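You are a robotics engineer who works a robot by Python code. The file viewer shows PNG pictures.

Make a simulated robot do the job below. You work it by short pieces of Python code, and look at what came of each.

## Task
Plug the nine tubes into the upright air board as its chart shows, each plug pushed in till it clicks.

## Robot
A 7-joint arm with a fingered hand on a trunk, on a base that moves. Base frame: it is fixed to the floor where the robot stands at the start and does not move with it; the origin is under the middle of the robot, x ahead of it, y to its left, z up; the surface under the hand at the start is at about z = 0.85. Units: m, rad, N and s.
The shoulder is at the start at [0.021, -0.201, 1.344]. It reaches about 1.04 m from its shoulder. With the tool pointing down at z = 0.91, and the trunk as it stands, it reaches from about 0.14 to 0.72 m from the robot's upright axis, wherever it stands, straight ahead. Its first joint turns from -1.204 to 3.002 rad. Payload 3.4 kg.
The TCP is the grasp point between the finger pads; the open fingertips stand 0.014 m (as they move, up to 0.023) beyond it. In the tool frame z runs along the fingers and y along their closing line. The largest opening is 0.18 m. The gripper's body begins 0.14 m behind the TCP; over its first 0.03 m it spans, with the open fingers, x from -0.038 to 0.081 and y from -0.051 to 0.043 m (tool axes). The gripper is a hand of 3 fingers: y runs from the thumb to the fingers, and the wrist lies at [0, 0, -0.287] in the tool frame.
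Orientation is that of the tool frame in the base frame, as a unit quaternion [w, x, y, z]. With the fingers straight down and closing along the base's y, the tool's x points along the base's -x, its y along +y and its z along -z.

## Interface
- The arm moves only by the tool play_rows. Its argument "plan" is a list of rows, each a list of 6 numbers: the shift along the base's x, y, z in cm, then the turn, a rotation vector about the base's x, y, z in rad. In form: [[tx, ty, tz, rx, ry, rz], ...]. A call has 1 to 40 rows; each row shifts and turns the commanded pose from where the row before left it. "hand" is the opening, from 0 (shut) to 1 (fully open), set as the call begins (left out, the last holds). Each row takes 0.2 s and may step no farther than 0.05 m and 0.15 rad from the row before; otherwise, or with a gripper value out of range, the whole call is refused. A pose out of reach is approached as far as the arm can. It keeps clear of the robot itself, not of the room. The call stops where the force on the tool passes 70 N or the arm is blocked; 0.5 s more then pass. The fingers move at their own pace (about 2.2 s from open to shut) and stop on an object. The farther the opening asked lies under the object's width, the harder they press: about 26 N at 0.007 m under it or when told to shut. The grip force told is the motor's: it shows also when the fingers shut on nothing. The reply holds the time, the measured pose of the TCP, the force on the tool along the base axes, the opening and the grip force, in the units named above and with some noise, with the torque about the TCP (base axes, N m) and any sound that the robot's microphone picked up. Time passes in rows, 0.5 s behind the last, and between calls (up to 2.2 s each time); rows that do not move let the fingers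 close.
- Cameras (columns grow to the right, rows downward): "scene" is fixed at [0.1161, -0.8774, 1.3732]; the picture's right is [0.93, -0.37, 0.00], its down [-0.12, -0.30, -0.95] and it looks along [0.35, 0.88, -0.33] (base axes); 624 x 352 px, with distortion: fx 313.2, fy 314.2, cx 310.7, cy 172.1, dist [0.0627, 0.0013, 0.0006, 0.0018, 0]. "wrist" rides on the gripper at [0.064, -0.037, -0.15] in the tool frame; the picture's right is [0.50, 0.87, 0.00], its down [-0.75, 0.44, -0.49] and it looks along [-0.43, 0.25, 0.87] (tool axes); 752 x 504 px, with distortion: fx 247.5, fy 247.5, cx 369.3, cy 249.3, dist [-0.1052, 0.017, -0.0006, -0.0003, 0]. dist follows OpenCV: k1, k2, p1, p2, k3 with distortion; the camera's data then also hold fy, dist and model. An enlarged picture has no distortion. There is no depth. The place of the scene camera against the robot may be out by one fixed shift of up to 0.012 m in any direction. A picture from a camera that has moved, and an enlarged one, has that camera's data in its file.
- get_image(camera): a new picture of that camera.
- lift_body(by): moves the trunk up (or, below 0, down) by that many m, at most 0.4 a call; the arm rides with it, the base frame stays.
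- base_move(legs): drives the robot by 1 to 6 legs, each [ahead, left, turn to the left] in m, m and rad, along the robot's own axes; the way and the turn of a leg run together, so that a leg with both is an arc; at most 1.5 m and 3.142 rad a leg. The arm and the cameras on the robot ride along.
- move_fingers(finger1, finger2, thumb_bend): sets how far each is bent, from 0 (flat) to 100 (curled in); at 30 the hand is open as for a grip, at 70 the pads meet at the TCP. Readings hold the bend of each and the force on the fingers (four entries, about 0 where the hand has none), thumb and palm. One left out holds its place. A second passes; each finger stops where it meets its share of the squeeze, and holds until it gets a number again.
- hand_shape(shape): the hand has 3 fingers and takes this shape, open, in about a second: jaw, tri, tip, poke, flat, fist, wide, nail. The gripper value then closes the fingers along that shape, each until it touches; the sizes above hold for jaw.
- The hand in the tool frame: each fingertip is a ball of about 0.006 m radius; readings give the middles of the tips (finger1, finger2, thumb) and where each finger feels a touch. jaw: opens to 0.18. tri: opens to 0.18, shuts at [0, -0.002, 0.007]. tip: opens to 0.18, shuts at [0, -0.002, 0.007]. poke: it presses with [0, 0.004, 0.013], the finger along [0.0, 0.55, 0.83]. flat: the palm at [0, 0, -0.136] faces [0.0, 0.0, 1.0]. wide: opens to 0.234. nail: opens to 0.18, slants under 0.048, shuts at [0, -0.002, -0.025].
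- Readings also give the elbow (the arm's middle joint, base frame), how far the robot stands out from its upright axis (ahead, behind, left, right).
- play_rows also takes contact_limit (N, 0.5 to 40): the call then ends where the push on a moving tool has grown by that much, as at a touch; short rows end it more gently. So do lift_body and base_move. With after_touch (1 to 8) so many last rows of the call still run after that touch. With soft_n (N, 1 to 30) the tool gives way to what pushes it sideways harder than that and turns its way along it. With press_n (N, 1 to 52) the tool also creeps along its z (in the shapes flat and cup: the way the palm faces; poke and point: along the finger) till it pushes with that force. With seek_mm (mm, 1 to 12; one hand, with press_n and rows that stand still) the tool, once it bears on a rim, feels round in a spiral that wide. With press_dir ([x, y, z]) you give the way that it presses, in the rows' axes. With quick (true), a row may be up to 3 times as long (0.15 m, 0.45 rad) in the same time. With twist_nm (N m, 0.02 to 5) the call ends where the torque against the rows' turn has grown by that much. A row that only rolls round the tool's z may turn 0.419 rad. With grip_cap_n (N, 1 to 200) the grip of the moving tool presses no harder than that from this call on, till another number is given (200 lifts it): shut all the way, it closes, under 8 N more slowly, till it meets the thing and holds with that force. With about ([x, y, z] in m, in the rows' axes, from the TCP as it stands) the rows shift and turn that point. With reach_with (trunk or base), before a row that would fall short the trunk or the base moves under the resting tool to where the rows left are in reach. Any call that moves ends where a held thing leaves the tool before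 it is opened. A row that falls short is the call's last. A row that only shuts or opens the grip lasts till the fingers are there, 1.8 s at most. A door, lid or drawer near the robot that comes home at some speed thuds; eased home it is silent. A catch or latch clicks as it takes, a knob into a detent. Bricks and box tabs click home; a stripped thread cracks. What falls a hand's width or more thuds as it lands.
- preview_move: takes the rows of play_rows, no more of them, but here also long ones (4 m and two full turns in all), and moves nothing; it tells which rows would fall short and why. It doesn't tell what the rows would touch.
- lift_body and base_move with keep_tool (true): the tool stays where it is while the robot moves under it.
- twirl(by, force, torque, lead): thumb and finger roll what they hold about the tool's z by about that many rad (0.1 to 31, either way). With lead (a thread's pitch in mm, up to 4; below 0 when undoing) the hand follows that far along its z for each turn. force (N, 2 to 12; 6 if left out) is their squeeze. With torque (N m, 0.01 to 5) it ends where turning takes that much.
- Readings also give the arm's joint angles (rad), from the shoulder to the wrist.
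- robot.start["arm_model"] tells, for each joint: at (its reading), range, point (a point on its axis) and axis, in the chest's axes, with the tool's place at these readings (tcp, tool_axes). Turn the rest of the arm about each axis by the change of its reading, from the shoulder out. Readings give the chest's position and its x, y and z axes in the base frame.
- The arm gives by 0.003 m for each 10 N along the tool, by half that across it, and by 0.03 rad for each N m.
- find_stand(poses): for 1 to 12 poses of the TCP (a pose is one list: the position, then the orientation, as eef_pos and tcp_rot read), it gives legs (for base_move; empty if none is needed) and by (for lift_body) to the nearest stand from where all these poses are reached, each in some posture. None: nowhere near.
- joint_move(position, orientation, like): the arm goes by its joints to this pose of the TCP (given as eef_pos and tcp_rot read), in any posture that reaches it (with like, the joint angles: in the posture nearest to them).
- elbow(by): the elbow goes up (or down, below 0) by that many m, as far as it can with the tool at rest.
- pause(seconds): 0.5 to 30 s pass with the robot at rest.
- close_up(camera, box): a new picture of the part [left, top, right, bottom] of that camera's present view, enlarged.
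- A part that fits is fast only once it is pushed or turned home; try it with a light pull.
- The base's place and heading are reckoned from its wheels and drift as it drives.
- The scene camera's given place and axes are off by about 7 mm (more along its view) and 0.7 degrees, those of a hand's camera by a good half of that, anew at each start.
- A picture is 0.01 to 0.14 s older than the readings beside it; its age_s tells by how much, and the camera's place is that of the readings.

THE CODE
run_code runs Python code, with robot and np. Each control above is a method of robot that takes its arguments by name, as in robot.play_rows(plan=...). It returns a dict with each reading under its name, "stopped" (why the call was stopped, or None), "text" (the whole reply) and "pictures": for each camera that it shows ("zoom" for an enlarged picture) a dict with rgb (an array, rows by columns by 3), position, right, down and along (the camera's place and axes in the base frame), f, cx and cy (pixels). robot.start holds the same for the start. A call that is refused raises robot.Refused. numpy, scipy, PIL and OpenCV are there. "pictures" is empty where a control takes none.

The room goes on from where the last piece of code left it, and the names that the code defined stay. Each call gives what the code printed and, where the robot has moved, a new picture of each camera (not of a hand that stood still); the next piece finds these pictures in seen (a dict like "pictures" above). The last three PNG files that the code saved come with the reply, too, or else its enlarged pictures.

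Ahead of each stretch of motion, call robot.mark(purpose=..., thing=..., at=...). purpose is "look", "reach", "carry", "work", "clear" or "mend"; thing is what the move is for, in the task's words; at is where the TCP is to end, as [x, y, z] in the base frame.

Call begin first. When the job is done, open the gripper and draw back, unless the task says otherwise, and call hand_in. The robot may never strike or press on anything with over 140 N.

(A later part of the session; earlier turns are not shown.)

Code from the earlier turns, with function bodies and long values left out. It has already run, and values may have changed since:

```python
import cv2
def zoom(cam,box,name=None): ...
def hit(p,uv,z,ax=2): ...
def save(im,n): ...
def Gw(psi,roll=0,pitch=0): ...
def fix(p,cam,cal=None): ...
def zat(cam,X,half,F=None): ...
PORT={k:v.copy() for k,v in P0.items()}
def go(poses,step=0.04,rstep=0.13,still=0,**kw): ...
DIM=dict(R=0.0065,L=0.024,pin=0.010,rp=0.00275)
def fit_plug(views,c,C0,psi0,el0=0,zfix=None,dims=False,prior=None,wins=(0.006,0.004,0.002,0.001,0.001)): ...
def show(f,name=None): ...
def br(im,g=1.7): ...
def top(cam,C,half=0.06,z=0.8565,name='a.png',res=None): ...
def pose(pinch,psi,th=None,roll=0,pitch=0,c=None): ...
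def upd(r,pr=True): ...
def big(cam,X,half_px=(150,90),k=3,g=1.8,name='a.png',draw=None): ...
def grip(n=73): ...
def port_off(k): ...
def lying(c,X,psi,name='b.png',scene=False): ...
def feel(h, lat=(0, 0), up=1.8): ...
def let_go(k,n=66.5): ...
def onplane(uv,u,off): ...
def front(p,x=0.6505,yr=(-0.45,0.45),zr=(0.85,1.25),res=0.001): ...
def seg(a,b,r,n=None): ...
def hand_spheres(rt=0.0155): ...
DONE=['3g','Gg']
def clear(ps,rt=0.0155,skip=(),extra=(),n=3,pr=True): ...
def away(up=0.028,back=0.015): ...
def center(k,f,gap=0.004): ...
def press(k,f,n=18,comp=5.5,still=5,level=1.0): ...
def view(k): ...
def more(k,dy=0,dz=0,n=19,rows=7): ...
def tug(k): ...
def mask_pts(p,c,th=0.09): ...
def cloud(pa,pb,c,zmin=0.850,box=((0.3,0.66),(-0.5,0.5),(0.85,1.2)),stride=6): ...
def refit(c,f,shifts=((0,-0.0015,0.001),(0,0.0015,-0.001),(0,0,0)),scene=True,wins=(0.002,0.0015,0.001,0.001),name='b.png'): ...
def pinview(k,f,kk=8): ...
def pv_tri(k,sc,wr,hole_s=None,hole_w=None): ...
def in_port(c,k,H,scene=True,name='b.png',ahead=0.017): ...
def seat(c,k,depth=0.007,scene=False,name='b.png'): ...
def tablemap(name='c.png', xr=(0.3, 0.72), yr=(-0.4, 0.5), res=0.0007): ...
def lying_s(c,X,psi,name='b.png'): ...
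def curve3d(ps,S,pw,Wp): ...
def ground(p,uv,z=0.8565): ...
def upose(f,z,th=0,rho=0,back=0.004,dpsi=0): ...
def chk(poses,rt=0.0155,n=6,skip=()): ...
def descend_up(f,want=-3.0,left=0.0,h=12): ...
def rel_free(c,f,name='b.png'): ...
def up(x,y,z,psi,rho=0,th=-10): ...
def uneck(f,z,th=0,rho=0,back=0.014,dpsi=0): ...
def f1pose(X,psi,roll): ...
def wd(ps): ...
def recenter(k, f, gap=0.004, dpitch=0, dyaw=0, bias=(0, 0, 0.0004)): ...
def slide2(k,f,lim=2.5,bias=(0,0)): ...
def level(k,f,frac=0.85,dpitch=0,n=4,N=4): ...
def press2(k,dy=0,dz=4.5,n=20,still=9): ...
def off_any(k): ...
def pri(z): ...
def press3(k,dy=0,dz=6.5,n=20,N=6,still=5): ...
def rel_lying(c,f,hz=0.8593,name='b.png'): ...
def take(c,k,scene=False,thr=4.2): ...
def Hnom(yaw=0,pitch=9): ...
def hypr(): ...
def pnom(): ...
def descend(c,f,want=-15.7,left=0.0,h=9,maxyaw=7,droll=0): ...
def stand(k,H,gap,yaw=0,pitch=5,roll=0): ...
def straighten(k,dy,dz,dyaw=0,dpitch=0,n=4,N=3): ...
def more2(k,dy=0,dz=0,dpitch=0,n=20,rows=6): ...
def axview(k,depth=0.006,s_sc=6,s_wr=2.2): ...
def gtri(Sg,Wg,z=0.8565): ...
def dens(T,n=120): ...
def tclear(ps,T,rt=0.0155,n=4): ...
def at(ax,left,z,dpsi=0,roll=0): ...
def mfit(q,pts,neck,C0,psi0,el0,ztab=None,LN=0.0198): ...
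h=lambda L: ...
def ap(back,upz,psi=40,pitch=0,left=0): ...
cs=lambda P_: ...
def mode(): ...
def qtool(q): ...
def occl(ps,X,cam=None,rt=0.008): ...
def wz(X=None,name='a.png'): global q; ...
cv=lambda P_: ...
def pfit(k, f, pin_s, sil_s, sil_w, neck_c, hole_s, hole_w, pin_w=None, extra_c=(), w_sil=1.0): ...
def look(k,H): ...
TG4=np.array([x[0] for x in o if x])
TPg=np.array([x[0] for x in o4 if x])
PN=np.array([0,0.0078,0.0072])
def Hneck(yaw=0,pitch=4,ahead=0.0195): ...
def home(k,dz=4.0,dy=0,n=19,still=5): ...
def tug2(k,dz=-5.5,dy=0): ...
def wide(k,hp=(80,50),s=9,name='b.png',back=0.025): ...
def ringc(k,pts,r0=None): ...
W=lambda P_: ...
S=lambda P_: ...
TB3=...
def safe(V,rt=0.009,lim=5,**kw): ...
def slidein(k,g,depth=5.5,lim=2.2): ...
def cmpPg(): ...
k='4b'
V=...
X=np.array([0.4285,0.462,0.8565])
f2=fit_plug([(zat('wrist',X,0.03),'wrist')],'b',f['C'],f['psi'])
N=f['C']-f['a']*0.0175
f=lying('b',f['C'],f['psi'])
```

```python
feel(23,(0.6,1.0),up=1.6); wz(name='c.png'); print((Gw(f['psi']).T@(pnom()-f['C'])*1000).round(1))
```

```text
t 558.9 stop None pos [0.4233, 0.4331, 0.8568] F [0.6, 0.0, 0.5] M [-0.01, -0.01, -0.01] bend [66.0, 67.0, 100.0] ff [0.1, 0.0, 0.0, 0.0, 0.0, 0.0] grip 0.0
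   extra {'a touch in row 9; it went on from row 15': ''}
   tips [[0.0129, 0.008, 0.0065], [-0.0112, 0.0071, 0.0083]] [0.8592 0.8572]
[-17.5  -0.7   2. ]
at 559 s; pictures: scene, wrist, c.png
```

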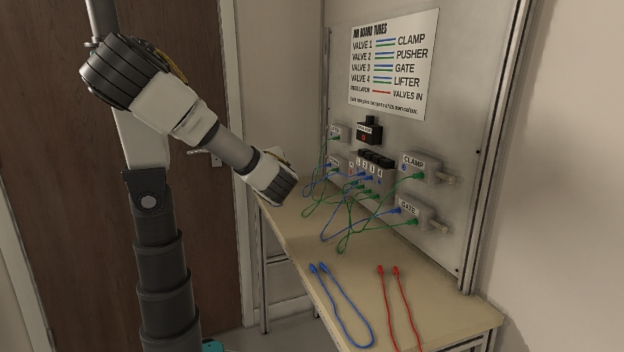

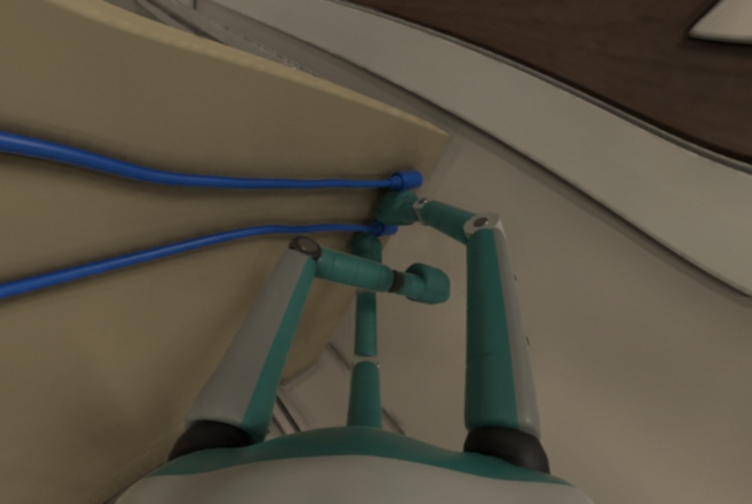

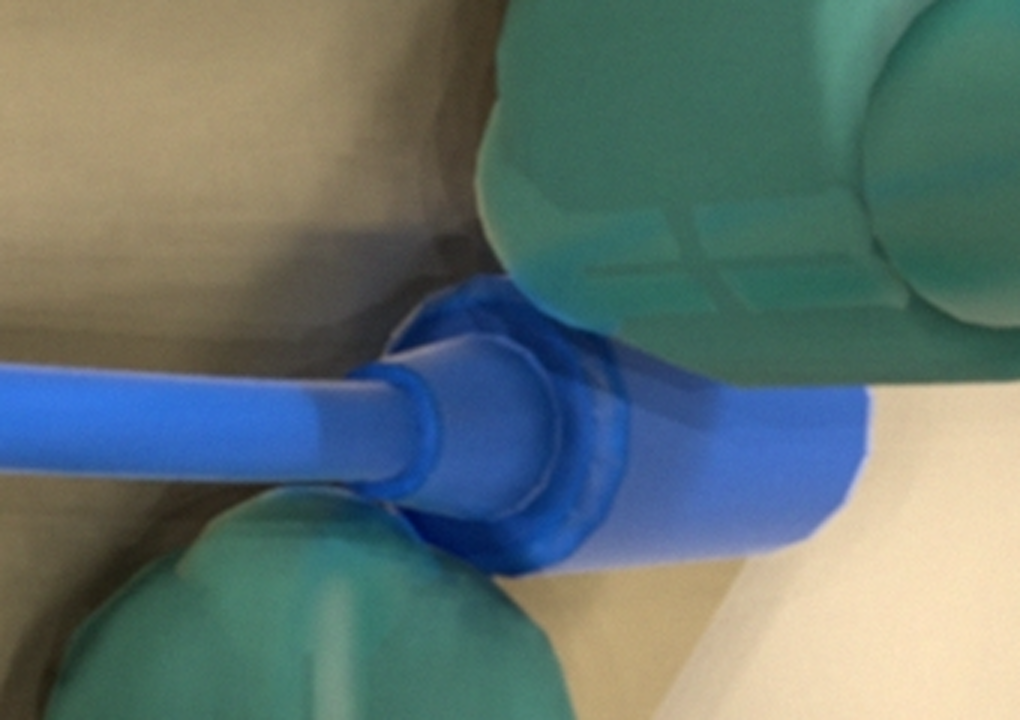

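```python
ok=grip(73); mode()
if ok:
    robot.mark(purpose='carry',thing='blue tube plug to VALVE 4 blue port',at=[0.598,-0.091,1.024])
    upd(robot.play_rows(plan=[[0,0,0.25,0,0,0],[0,-0.1,0.5,0,0,0],[0,-0.4,0.7,0,0,0]],grip_cap_n=12)); mode()
wz(name='c.png')
```

```text
t 560.0 stop None pos [0.4225, 0.4333, 0.8589] F [-0.06, 0.4, 1.75] M [0.02, -0.03, 0.01] bend [70.0, 69.0, 100.0] ff [5.2, 7.8, 0.0, 0.1, 0.0, 0.0] grip 6.5
   extra {'touch': [[0.0026, 0.0026, 0.007], [-0.0059, 0.0015, 0.0096], None]}
   tips [[0.0064, 0.003, 0.0052], [-0.0081, 0.0025, 0.0054]] [0.8571 0.8565]
   MODE ff [5.2, 7.8] sep 14.5 y 3.0 2.5 fw 1.8 up -2.5 lat 4.2
t 561.1 stop None pos [0.4229, 0.4285, 0.8727] F [0.4, -0.3, -0.7] M [-0.01, 0.04, -0.02] bend [71.0, 69.0, 100.0] ff [4.7, 4.9, 0.1, 0.0, 0.1, 0.0] grip 4.8
   extra {'touch': [[0.001, 0.0018, 0.0073], [-0.0043, 0.0021, 0.0066], None]}
   MODE ff [4.7, 4.9] sep 14.0 y 2.4 2.4 fw 0.9 up -1.3 lat 2.6
at 561 s; pictures: scene, wrist, c.png
```

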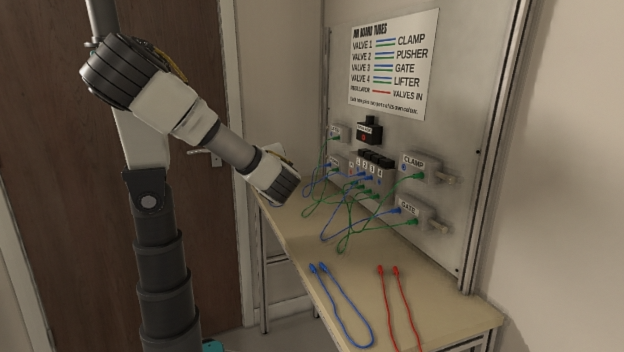

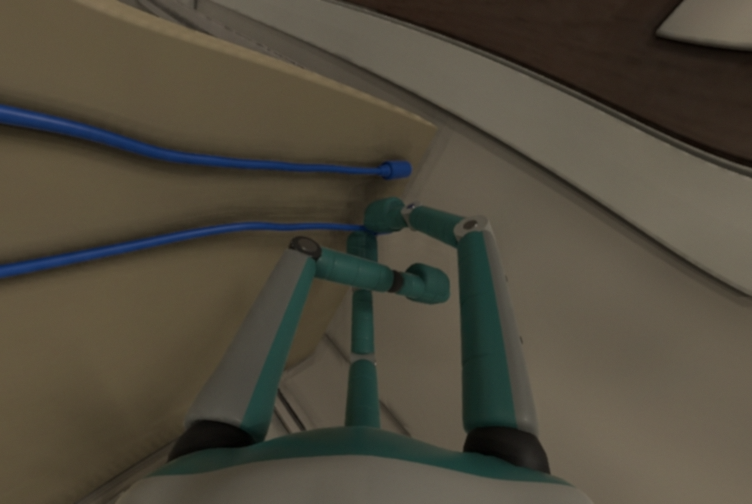

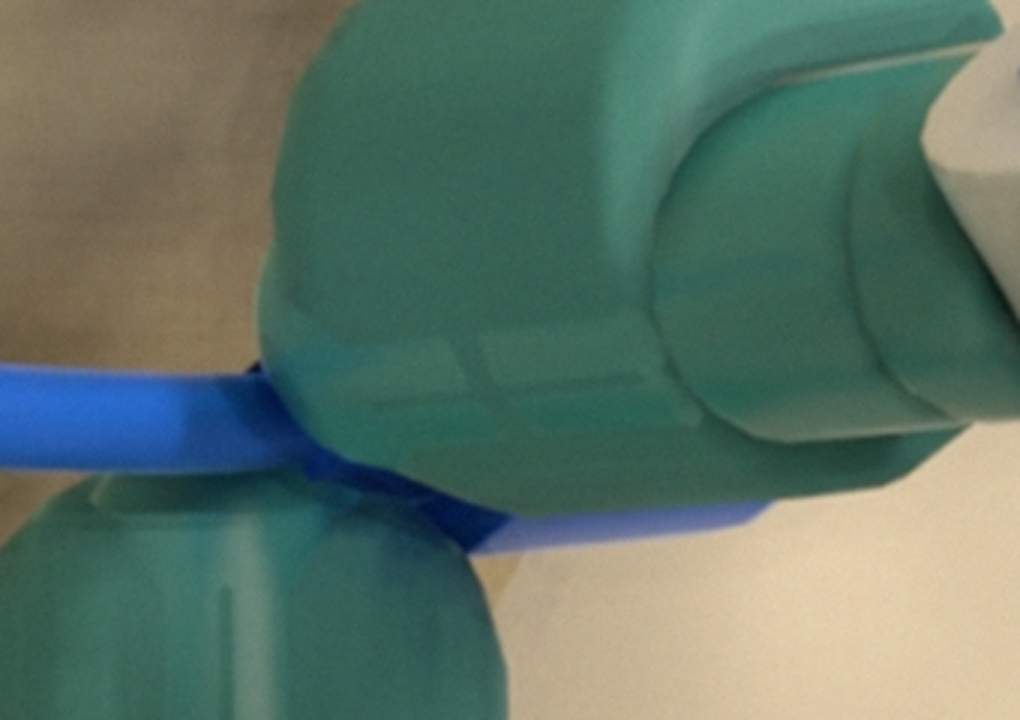

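```python
H=Hneck(2,4)
V=[pose([0.45,0.41,0.925],72,c=PN),pose([0.475,0.32,0.99],45,c=PN),pose([0.47,0.21,1.03],15,c=PN),pose([0.482,0.09,1.048],-5,c=PN),pose([0.525,-0.01,1.052],-12,c=PN),pose([0.558,-0.07,1.038],-7,c=PN),stand(k,H,0.028,-2,3),stand(k,H,0.010,-2,3)]
def tipgap(P,T): 
    return round(float(np.linalg.norm(dens(T)-(P[0]+P[1]@H['tip']),axis=1).min()*1000))
for P in V: print(wd(P),tclear(P,TG4,n=1)[0][:2],tipgap(P,TG4),tclear(P,TB3,n=1)[0][:2],tipgap(P,TB3))
ok=safe(V); print(ok)
```

```text
0.583 ('wrist', 125) 320 ('palm', 162) 274
0.494 ('f2prox', 100) 197 ('thprox', 169) 209
0.44 ('f2thim', 66) 75 ('f2thim', 120) 144
0.406 ('f1thim', 63) 68 ('f2dist', 98) 79
0.385 ('f1thim', 125) 164 ('f1thim', 69) 60
0.37 ('f1thim', 167) 186 ('f1thim', 63) 77
0.386 ('f1thim', 168) 182 ('f1thim', 61) 92
0.402 ('f1thim', 165) 180 ('f1thim', 56) 96
   clearance per leg [126, 105, 105, 113, 64, 31, 20, 15] | every row is in reach
True
at 561 s; pictures: scene, wrist
```

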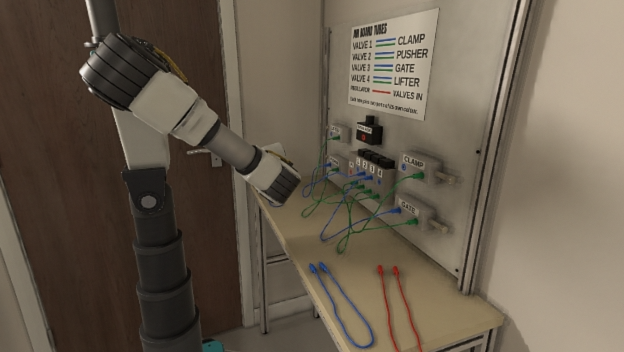

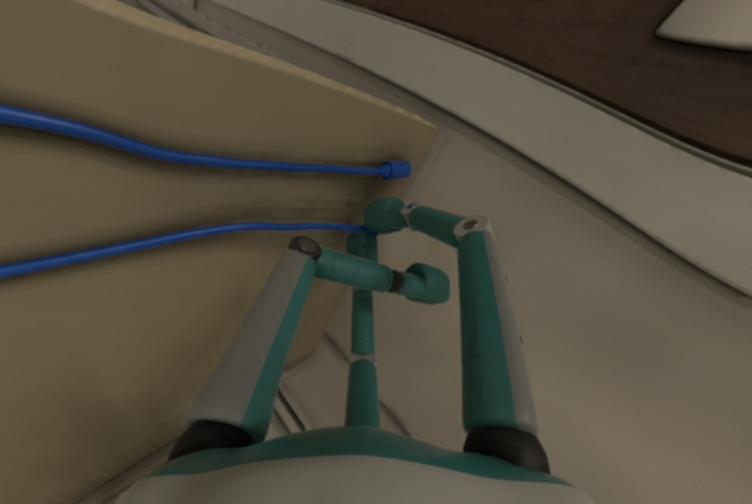

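```python
V[2]=pose([0.485,0.21,1.035],15,c=PN); V[3]=pose([0.495,0.09,1.05],-5,c=PN); V[4]=pose([0.53,-0.01,1.052],-12,c=PN)
r=go(V,step=0.03,still=1); mode()
if not r['stopped']: f=look(k,H)
```

```text
t 566.7 stop None pos [0.5926, -0.0899, 1.0216] F [-0.3, 0.3, -0.1] M [0.0, -0.04, 0.0] bend [71.0, 69.0, 100.0] ff [4.0, 4.3, 0.0, 0.0, 0.0, 0.1] grip 4.3
   extra {'touch': [[0.0, 0.0019, 0.0063], [-0.0043, 0.0006, 0.0064], None]}
   err mm [-0.9  1.6 -0.8] deg [-0.13 -0.2  -0.11] q [0.276, 0.117, -0.63, 2.149, -0.257, -1.646, 0.607]
   MODE ff [4.0, 4.3] sep 12.3 y 3.5 1.2 fw 0.1 up -1.5 lat 2.1
   predicted psi -0.1 el 1.2 ball-port [-13.6   1.5  -0.7]
split at 720
at 567 s; pictures: scene, wrist, a.png, c.png
```

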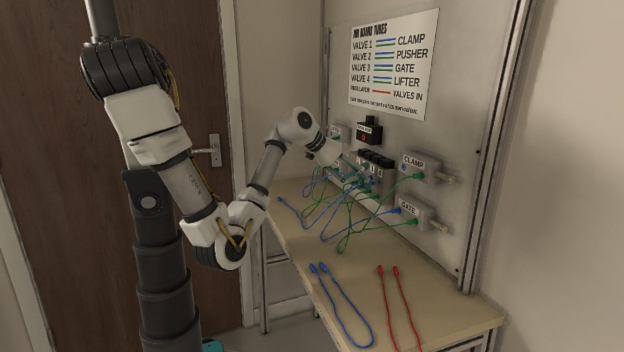

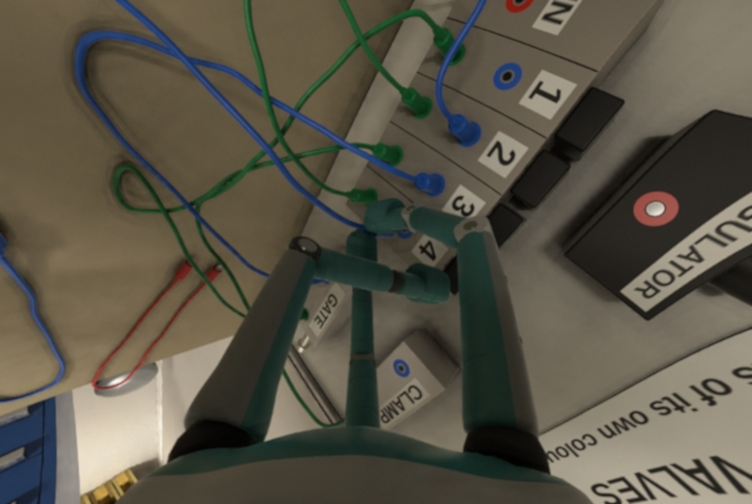

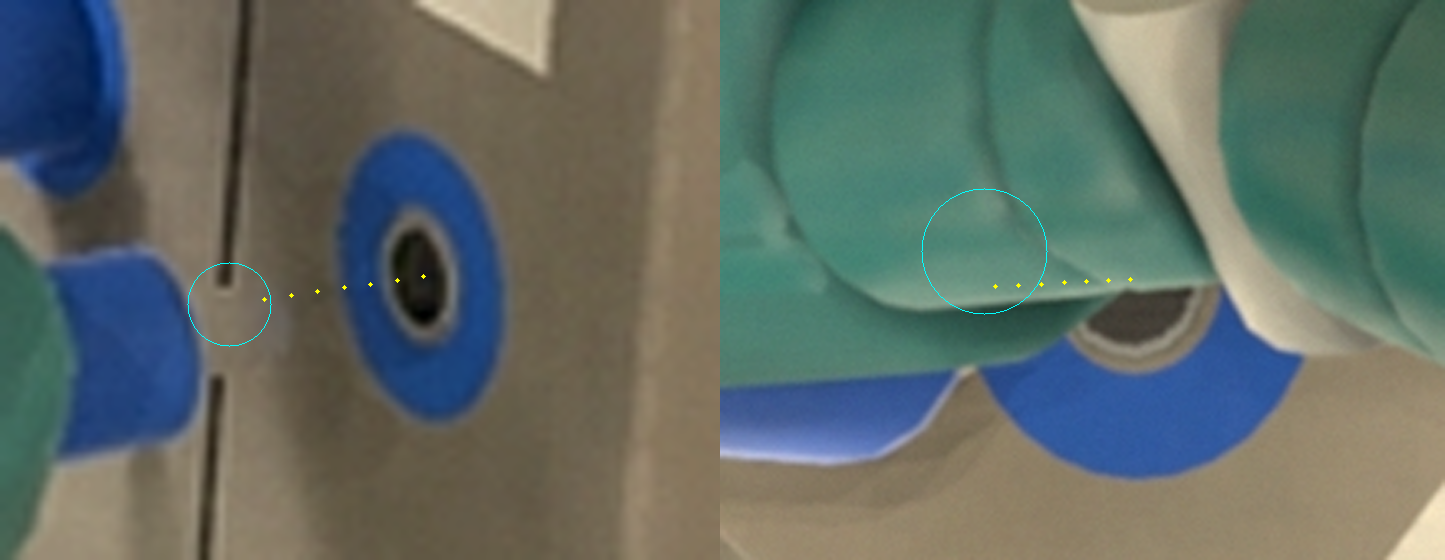

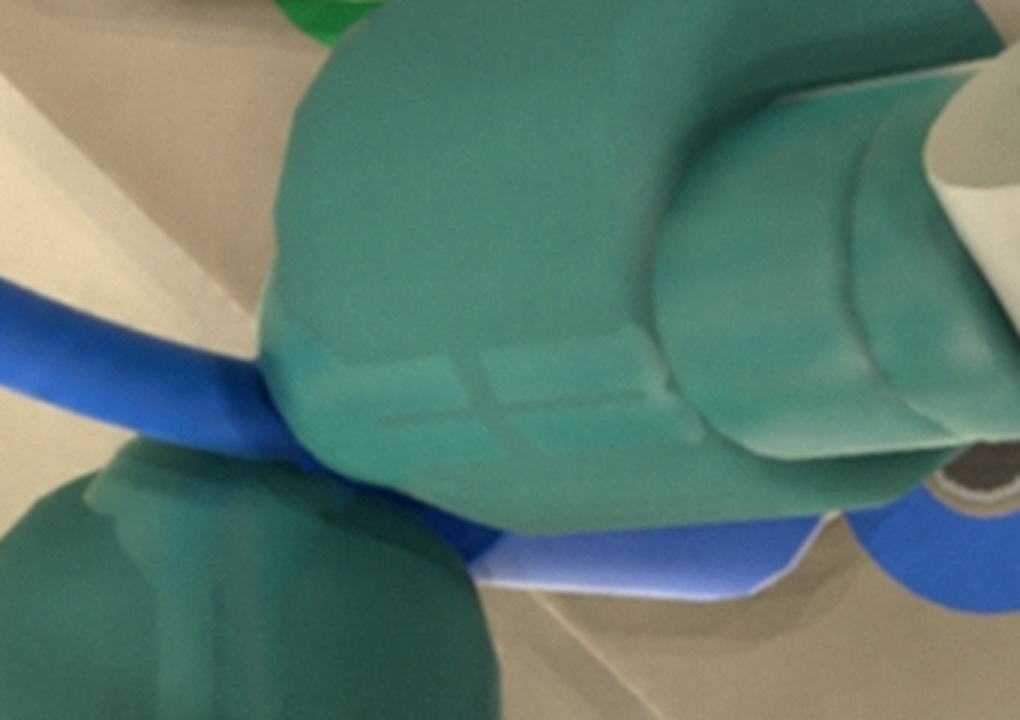

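```python
hw=ringc(k,[(982,375),(1010,422),(1070,466),(1138,480),(1200,468),(1260,428),(1300,362)],r0=0.00915)
g=pfit(k,f,(248,328),[(55,265),(135,248),(170,270),(200,350),(192,415),(165,443),(62,463)],[(722,459),(830,465),(875,458),(920,428),(950,385)],(290,415),(421,276),hw,
       extra_c=[(490,584),(600,595),(700,600),(745,595),(790,566),(820,523)]); hypr()
```

```text
ring r 9.15 off [ 0.  -0.   0.2] res [ 0.01  0.09 -0.01 -0.08 -0.04  0.07  0.04  0.01] hole_w [1133.  282.]
   res [-0.7 -0.1  0.3  0.4 -0.2 -0.2  0.1  0.6  0.2  0.4  0.3  0.2 -0.7  0.1 -0.4 -0.2 -0.   0.3  1.2 -0.5  0.1 -0.1]
   psi -4.1 el 3.8 ball - port [-14.   -2.5  -0.8] neck(17)-pinch [ 3.4  1.2 -1.7]
hand yaw,pitch,roll [-2.1  2.8 -0.2]
at 567 s; pictures: none, as the robot has not moved
```

```python
recenter(k,g,gap=0.0025,dpitch=1.5,dyaw=3.5,bias=(0,0,0)); H=g['H']; mode(); f=look(k,H)
```

```text
t 567.5 stop None pos [0.5997, -0.09, 1.0244] F [-0.5, 0.3, 0.0] M [-0.02, -0.01, -0.02] bend [71.0, 69.0, 100.0] ff [4.0, 4.3, 0.0, 0.0, 0.0, 0.0] grip 4.2
   extra {'touch': [[0.0005, 0.003, 0.0064], [-0.0055, 0.0024, 0.0071], None]}
   MODE ff [4.0, 4.3] sep 12.3 y 3.5 1.2 fw 1.4 up -0.7 lat 3.0
   view offset mm [0.  0.3 1.6] ['2b', '2g']
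   predicted psi -0.5 el 2.1 ball-port [-5.7  0.3 -0.1]
split at 720
at 567 s; pictures: scene, wrist, a.png, c.png
```

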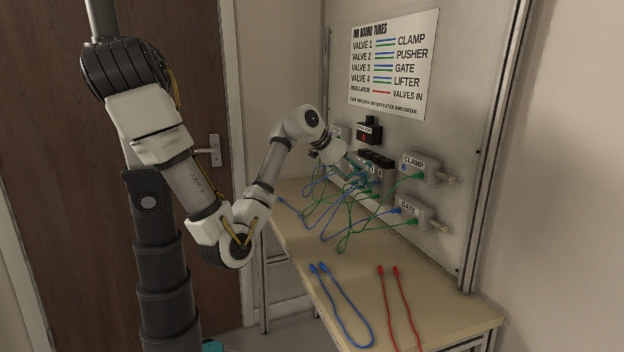

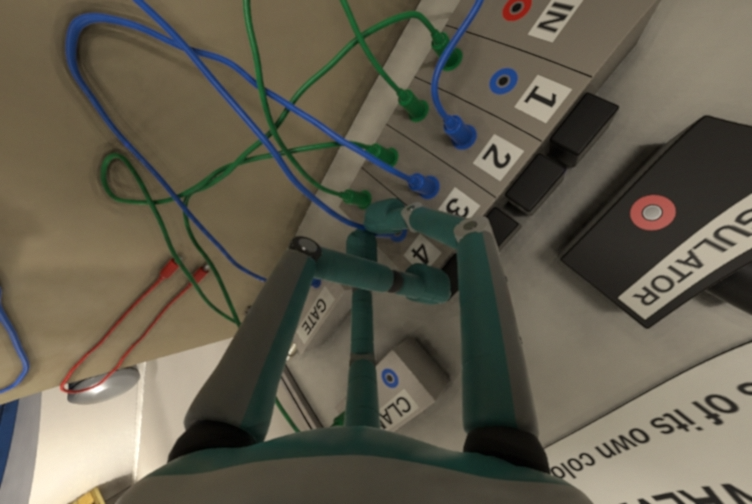

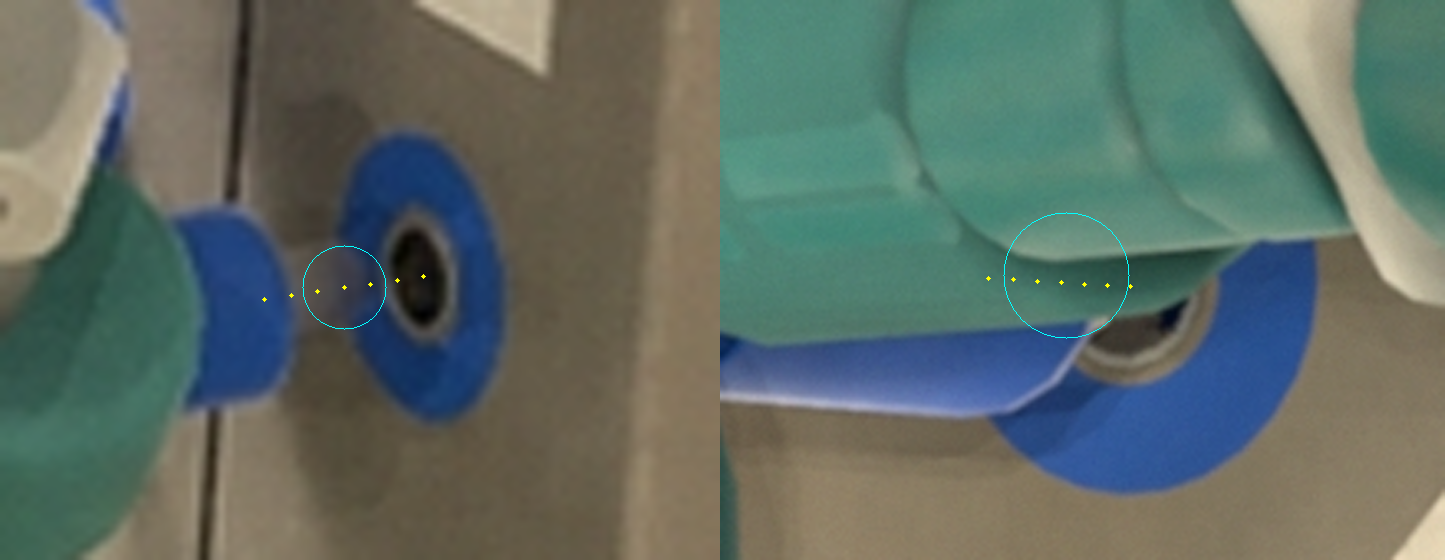

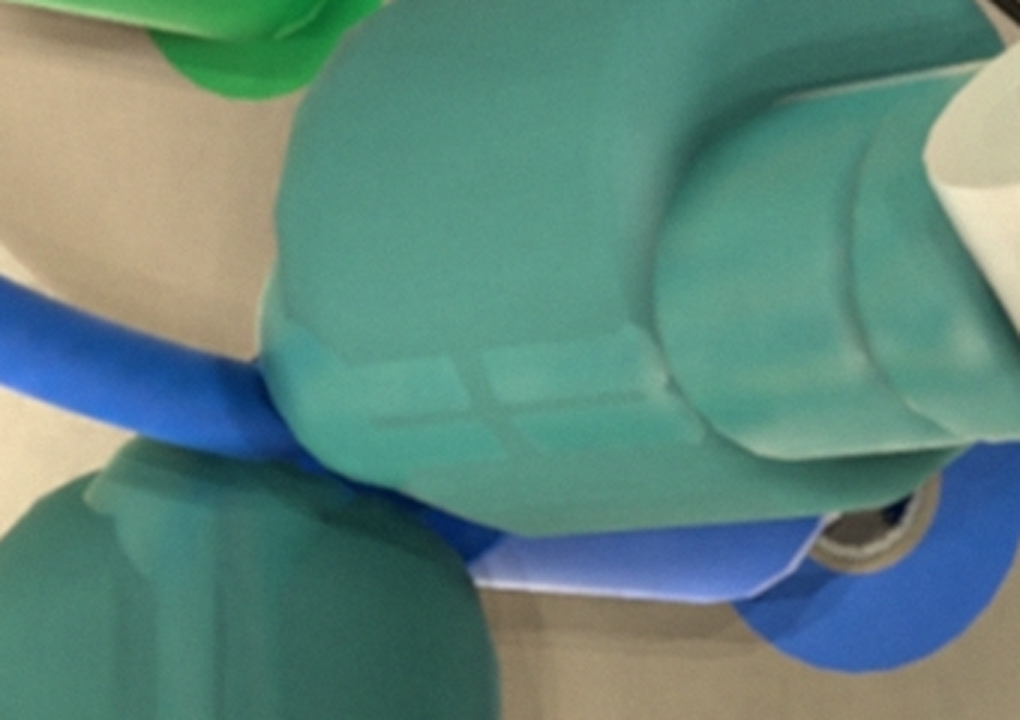

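```python
hw=ringc(k,[(996,422),(1050,474),(1128,495),(1200,478),(1260,435),(1300,370),(1316,290)],r0=0.00915)
g=pfit(k,f,(340,288),[(178,214),(230,205),(265,225),(294,305),(286,372),(258,400),(190,411)],[(722,399),(850,410),(960,417),(1005,413),(1055,383),(1082,340)],(290,416),(421,276),hw,
       extra_c=[(490,586),(600,597),(700,603),(745,598),(790,568),(820,524)])
e=(g['tip']-g['a']*DIM['rp']-PORT[k])*1000
if np.hypot(e[1],e[2])<1.1: H=g['H']; r=slidein(k,g)
```

```text
ring r 9.15 off [ 0.  -0.1  0.2] res [ 0.    0.06 -0.01 -0.08  0.01  0.03  0.03  0.  ] hole_w [1132.  290.]
   res [ 0.2  0.4  0.9  0.2 -0.2 -0.4 -0.6 -0.1  0.3 -0.   0.3  0.5 -0.3 -0.5  0.2 -0.2 -0.2 -0.4 -0.2  0.1 -0.5  0.3 -0.1]
   psi -0.6 el 2.2 ball - port [-5.8  0.4 -0.1] neck(17)-pinch [ 3.4  1.2 -1.6]
t 569.3 stop stopped in row 6: the force on the tool changed by as much as was asked; the commanded pose now lies on the row's line, as far along as the tool got pos [0.6053, -0.0902, 1.0245] F [0.9, -0.5, -0.9] M [0.02, -0.01, -0.02] bend [71.0, 69.0, 100.0] ff [4.6, 4.6, 0.0, 0.0, 0.1, 0.0] grip 4.3
   extra {'touch': [[-0.0003, 0.0031, 0.007], [-0.0052, 0.0014, 0.0069], None], 'stopped in row 6': "the force on the tool changed by as much as was asked; the commanded pose now lies on the row's line, as far along as the tool got"}
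   MODE ff [4.6, 4.6] sep 14.2 y 2.0 0.1 fw 2.1 up -0.2 lat 2.5
   view offset mm [0.  0.2 0.8] ['4g', '2b', '2g']
at 569 s; pictures: scene, wrist, a.png, b.png
```

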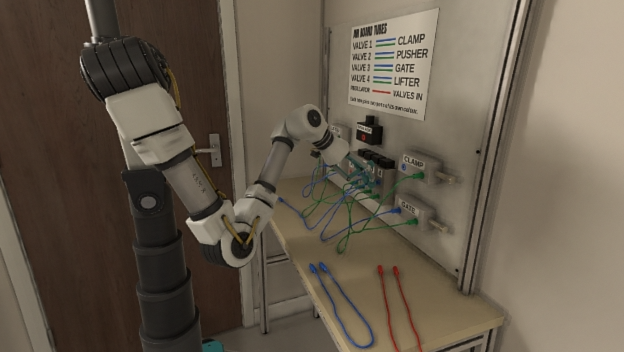

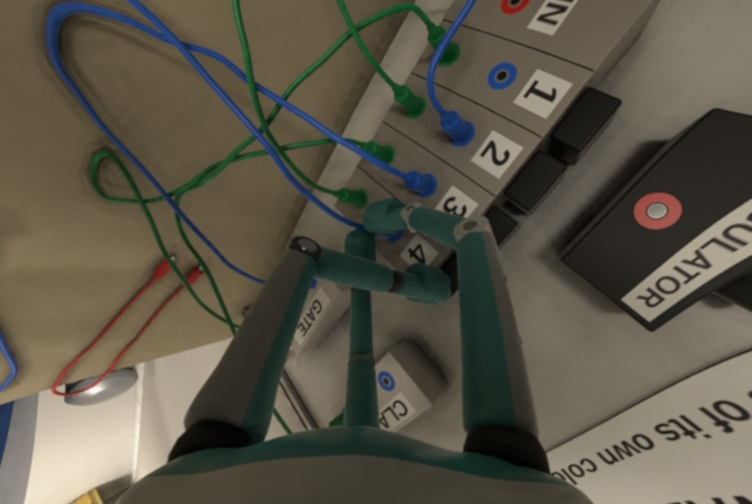

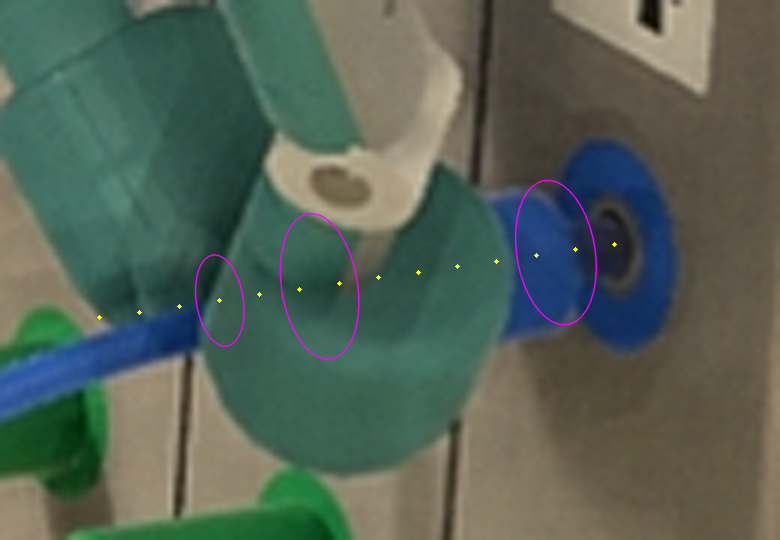

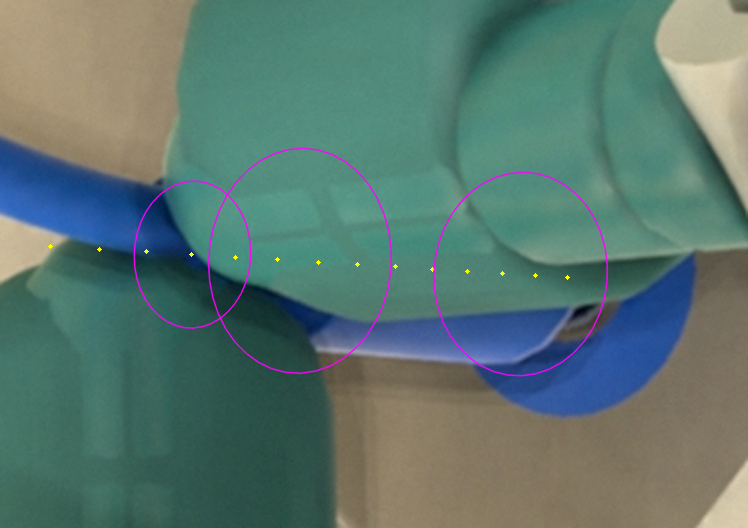

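```python
home(k,dz=5.0,dy=0)
```

```text
t 571.8 stop None pos [0.6213, -0.0903, 1.0302] F [-10.84, 0.34, -0.6] M [0.03, 0.11, -0.05] bend [72.0, 71.0, 100.0] ff [9.2, 6.3, 0.0, 0.0, 0.0, 0.0] grip 8.1
   extra {'touch': [[0.0016, -0.0032, 0.0067], [-0.0056, -0.0051, 0.0089], None], 'heard': 'snap'}
   MODE ff [9.2, 6.3] sep 13.7 y -4.9 -6.6 fw 4.5 up -1.7 lat 3.6
   HEARD snap [-30.3  -1.6   2.3]
   view offset mm [ 0.  -0.5  2.3] ['4g', '2g']
at 572 s; pictures: scene, wrist, a.png, b.png
```

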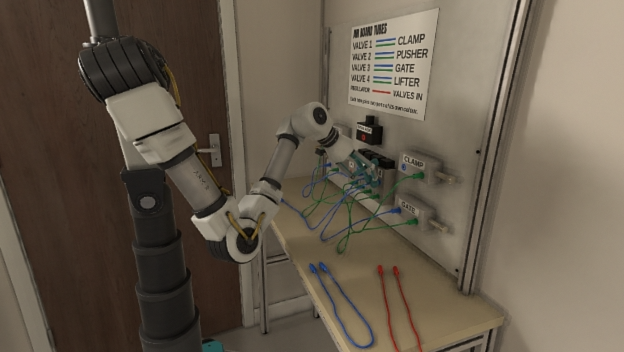

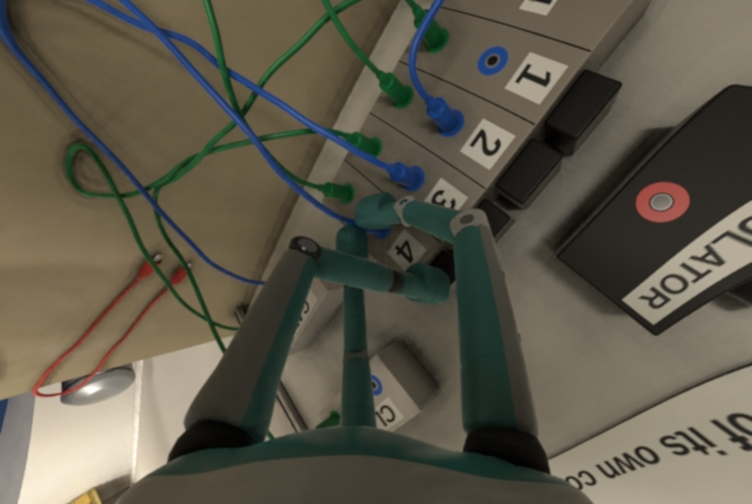

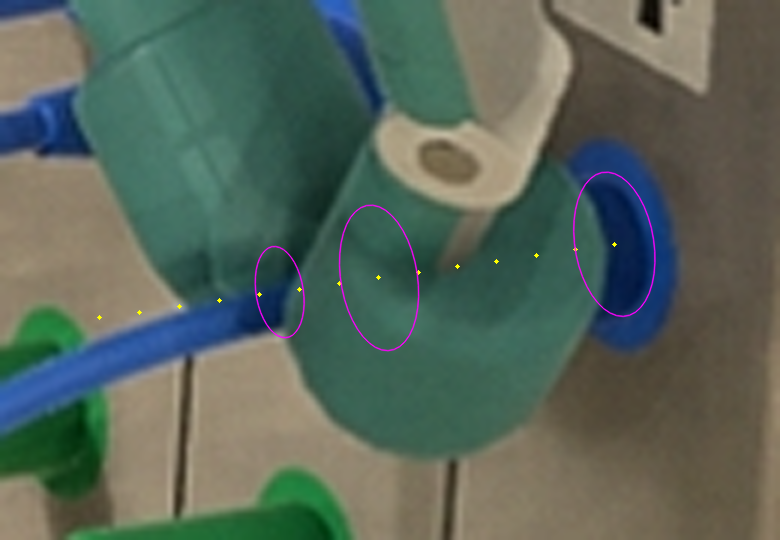

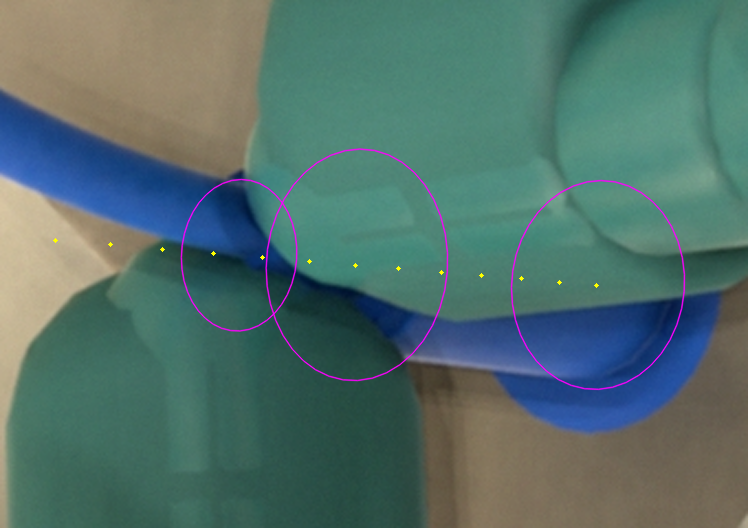

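```python
tug2(k); let_go(k); DONE.append(k)
Zs=zoom('scene',[255,165,375,233]); save(cv2.resize(br(Zs['rgb'],1.6),None,fx=2.2,fy=2.2,interpolation=cv2.INTER_CUBIC),'a.png')
big('scene',PORT[k]-[0.015,0,0],(90,60),5,name='b.png')
```

```text
t 573.2 stop None pos [0.6083, -0.0908, 1.0249] F [0.86, -0.17, 1.58] M [0.03, -0.05, 0.02] bend [71.0, 69.0, 100.0] ff [2.1, 0.9, 0.0, 0.0, 0.0, 0.0] grip 1.6
   extra {'touch': [[0.0012, 0.0074, 0.0109], [-0.0034, 0.0034, 0.0098], None]}
   pinch-port [-36.9  -2.1   2.2]
t 574.3 stop None pos [0.608, -0.0908, 1.0244] F [0.17, -0.33, 0.37] M [0.0, -0.01, -0.02] bend [66.0, 66.0, 100.0] ff [0.0, 0.0, 0.0, 0.0, 0.1, 0.0] grip 0.0
at 574 s; pictures: scene, wrist, a.png, b.png
```

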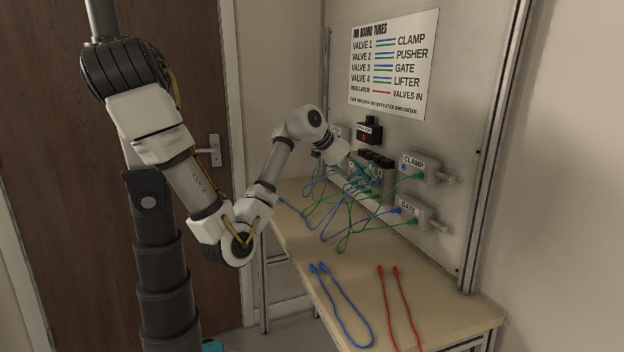

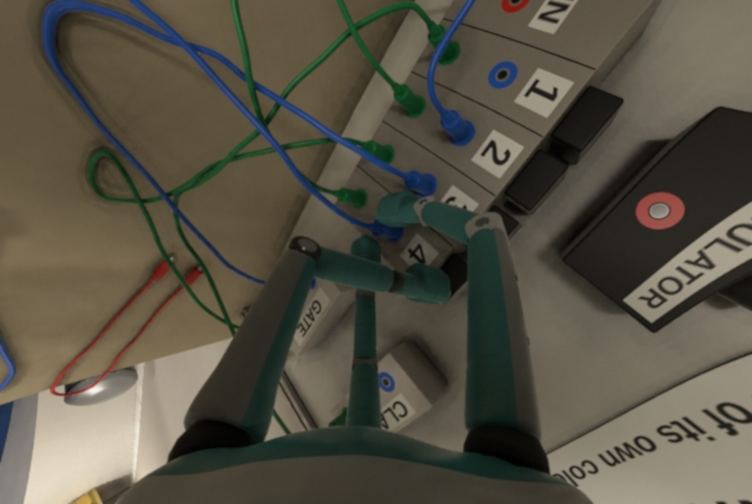

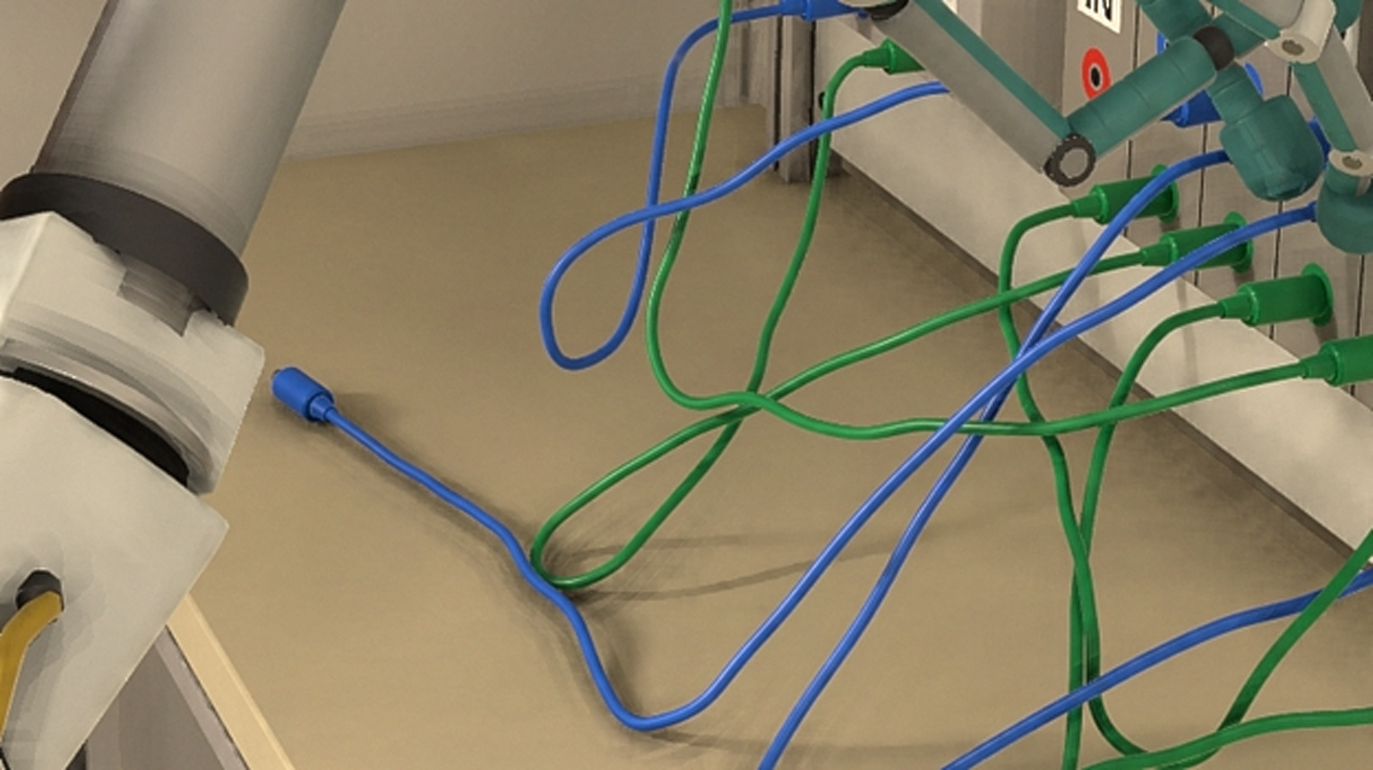

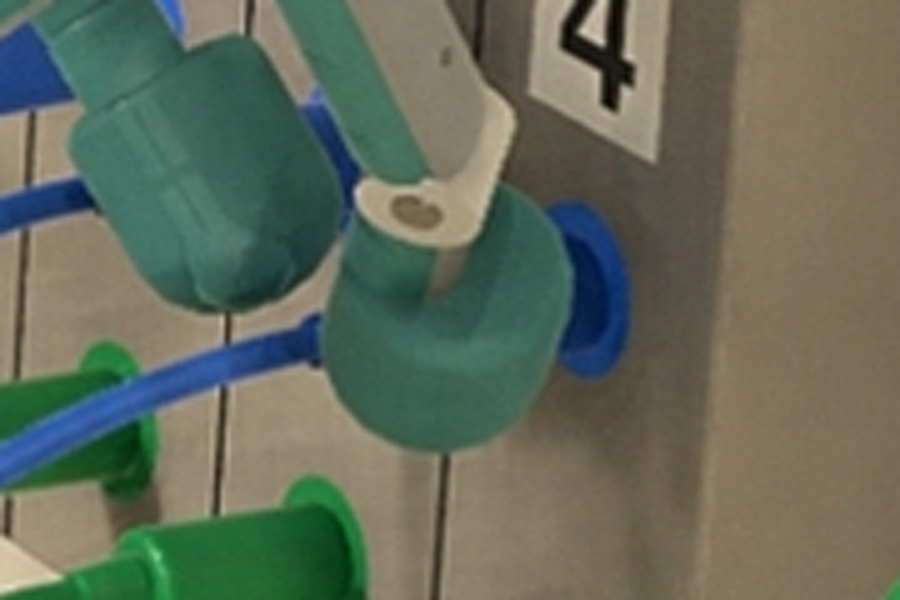

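```python
ps=fix(Zs,'scene'); X=hit(ps,S((302,394)),0.8565); X2=hit(ps,S((335,418)),0.8555); print(X,X2,np.degrees(np.arctan2(*(X-X2)[[1,0]])))
for uv in [(400,465),(490,522),(560,598),(640,725)]: print(hit(ps,S(uv),0.853).round(3))
f=fit_plug([(zat('scene',X,0.03),'scene')],'b',X,100,zfix=0.8565); show(f,'b.png')
N=f['C']-f['a']*0.0175
TB3=np.array([(0.61,0.269,0.973),(0.585,0.262,0.96),(0.56,0.235,0.925),(0.53,0.2,0.895),(0.50,0.165,0.89),(0.488,0.145,0.905),(0.495,0.125,0.935),(0.52,0.11,0.952),(0.546,0.097,0.965),(0.575,0.07,0.995),(0.595,0.03,1.015),(0.61,0,1.02)])
for z in (0.8568,0.89):
    P=pose([N[0],N[1],z],f['psi'],c=PN); print(wd(P),clear(P,pr=False),tclear(P,TG4,n=1),tclear(P,TB3,n=1),tclear(P,TPg,n=1))
```

```text
[0.4247 0.2458 0.8565] [0.4303 0.2241 0.8555] 104.47025553849834
[0.441 0.184 0.853]
[0.456 0.132 0.853]
[0.458 0.073 0.853]
[ 0.453 -0.011  0.853]
C [0.425  0.2455 0.8565] psi 99.8 el -0.1 R 6.39 L 24.00 n [115] inl 47 sd [0.04 0.13 0.02] [0.3 0.1]
0.579 68 [('palm', 12, [0.503, 0.112, 0.935])] [('palm', 11, [0.495, 0.125, 0.935])] [('thprox', 47, [0.484, 0.082, 0.865])]
0.562 77 [('palm', 28, [0.514, 0.12, 0.959])] [('palm', 31, [0.504, 0.12, 0.941])] [('thprox', 68, [0.496, 0.087, 0.872])]
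at 574 s; pictures: b.png
```

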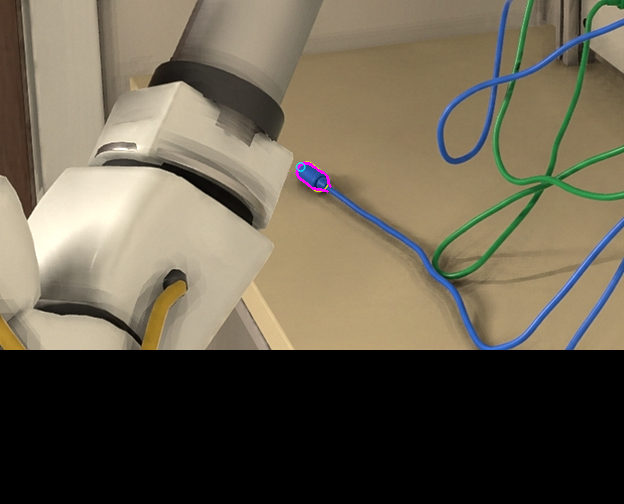

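```python
k='Lb'
V=[pose([0.613,-0.092,1.042],0,pitch=3,c=PN),pose([0.595,-0.085,1.055],-4,pitch=1,c=PN),pose([0.555,-0.04,1.06],-8,c=PN),pose([0.505,0.06,1.045],5,c=PN),pose([0.46,0.16,0.995],45,c=PN),pose([0.432,0.215,0.93],83,c=PN),pose([N[0],N[1],0.884],95,c=PN)]
for P in V: print(wd(P),tclear(P,TG4,n=1)[0][:2],tclear(P,TB3,n=1)[0][:2])
if safe(V,rt=0.0155,skip=('4b',)):
    robot.mark(purpose='reach',thing='blue tube from VALVE 4, second plug',at=[float(x) for x in V[-1][0]])
    go(V,step=0.04,still=1)
    f=lying('b',f['C'],f['psi']); print((Gw(f['psi']).T@(pnom()-f['C'])*1000).round(1))
```

```text
0.403 ('f1thim', 177) ('f1thim', 63)
0.387 ('f1thim', 186) ('f1thim', 66)
0.378 ('f1mid', 155) ('f1thim', 60)
0.371 ('f1thim', 69) ('f1dist', 77)
0.38 ('f2thim', 44) ('f2thim', 59)
0.487 ('f2prox', 47) ('thprox', 61)
0.549 ('palm', 35) ('palm', 35)
   clearance per leg [12, 24, 28, 48, 99, 112, 93] | every row is in reach
t 578.7 stop None pos [0.43, 0.2193, 0.8819] F [-0.3, -0.9, -0.5] M [0.0, 0.01, 0.04] bend [66.0, 66.0, 100.0] ff [0.1, 0.0, 0.2, 0.1, 0.0, 0.0] grip 0.0
   err mm [ 2.4  0.5 -0.9] deg [ 0.17 -0.33 -0.12] q [0.567, 0.328, -1.096, 1.855, 1.084, -1.026, -0.557]
C [0.4256 0.2441 0.8565] psi 102.0 el -0.0 R 6.39 L 24.00 n [91] inl 68 sd [0.03 0.09 0.02] [0.2 0.1]
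pinch rel to plug [-16.   -1.1  26.4]
[-15.9  -1.5  26.6]
at 579 s; pictures: scene, wrist, b.png
```

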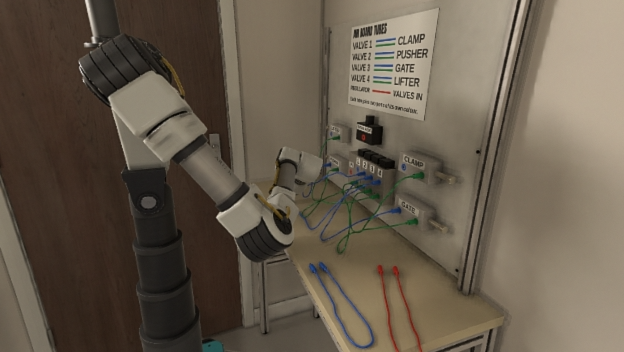

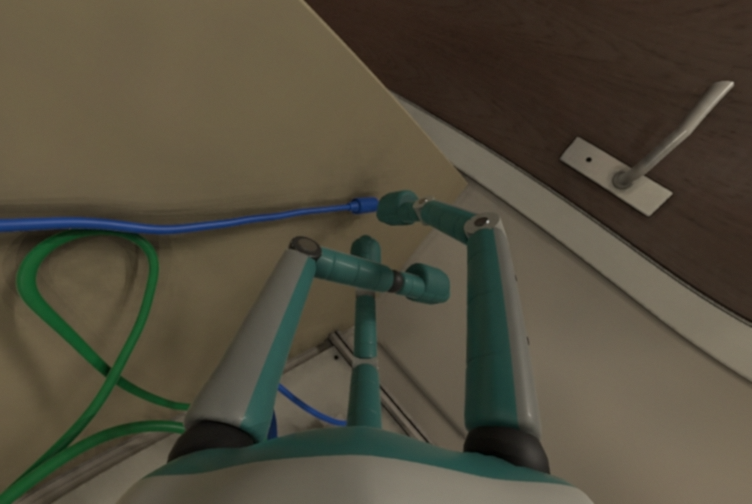

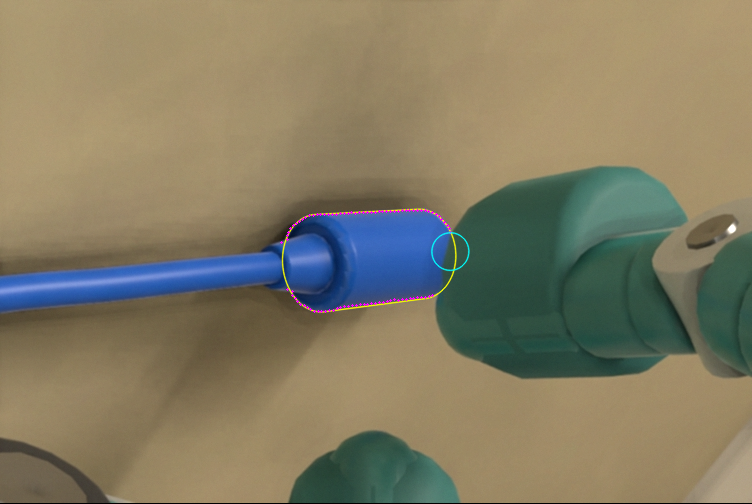

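```python
feel(26.5,(0.0,-1.6),up=1.6); wz(name='c.png'); print((Gw(f['psi']).T@(pnom()-f['C'])*1000).round(1))
```

```text
t 582.2 stop None pos [0.4291, 0.2167, 0.8576] F [0.0, -0.2, 0.1] M [0.0, 0.02, -0.01] bend [66.0, 66.0, 100.0] ff [0.0, 0.0, 0.1, 0.0, 0.0, 0.0] grip 0.0
   extra {'a touch in row 11; it went on from row 16': ''}
   tips [[0.0142, 0.0077, 0.0073], [-0.0127, 0.0069, 0.0066]] [0.8589 0.8588]
[-17.5  -1.3   2.6]
at 582 s; pictures: scene, wrist, c.png
```

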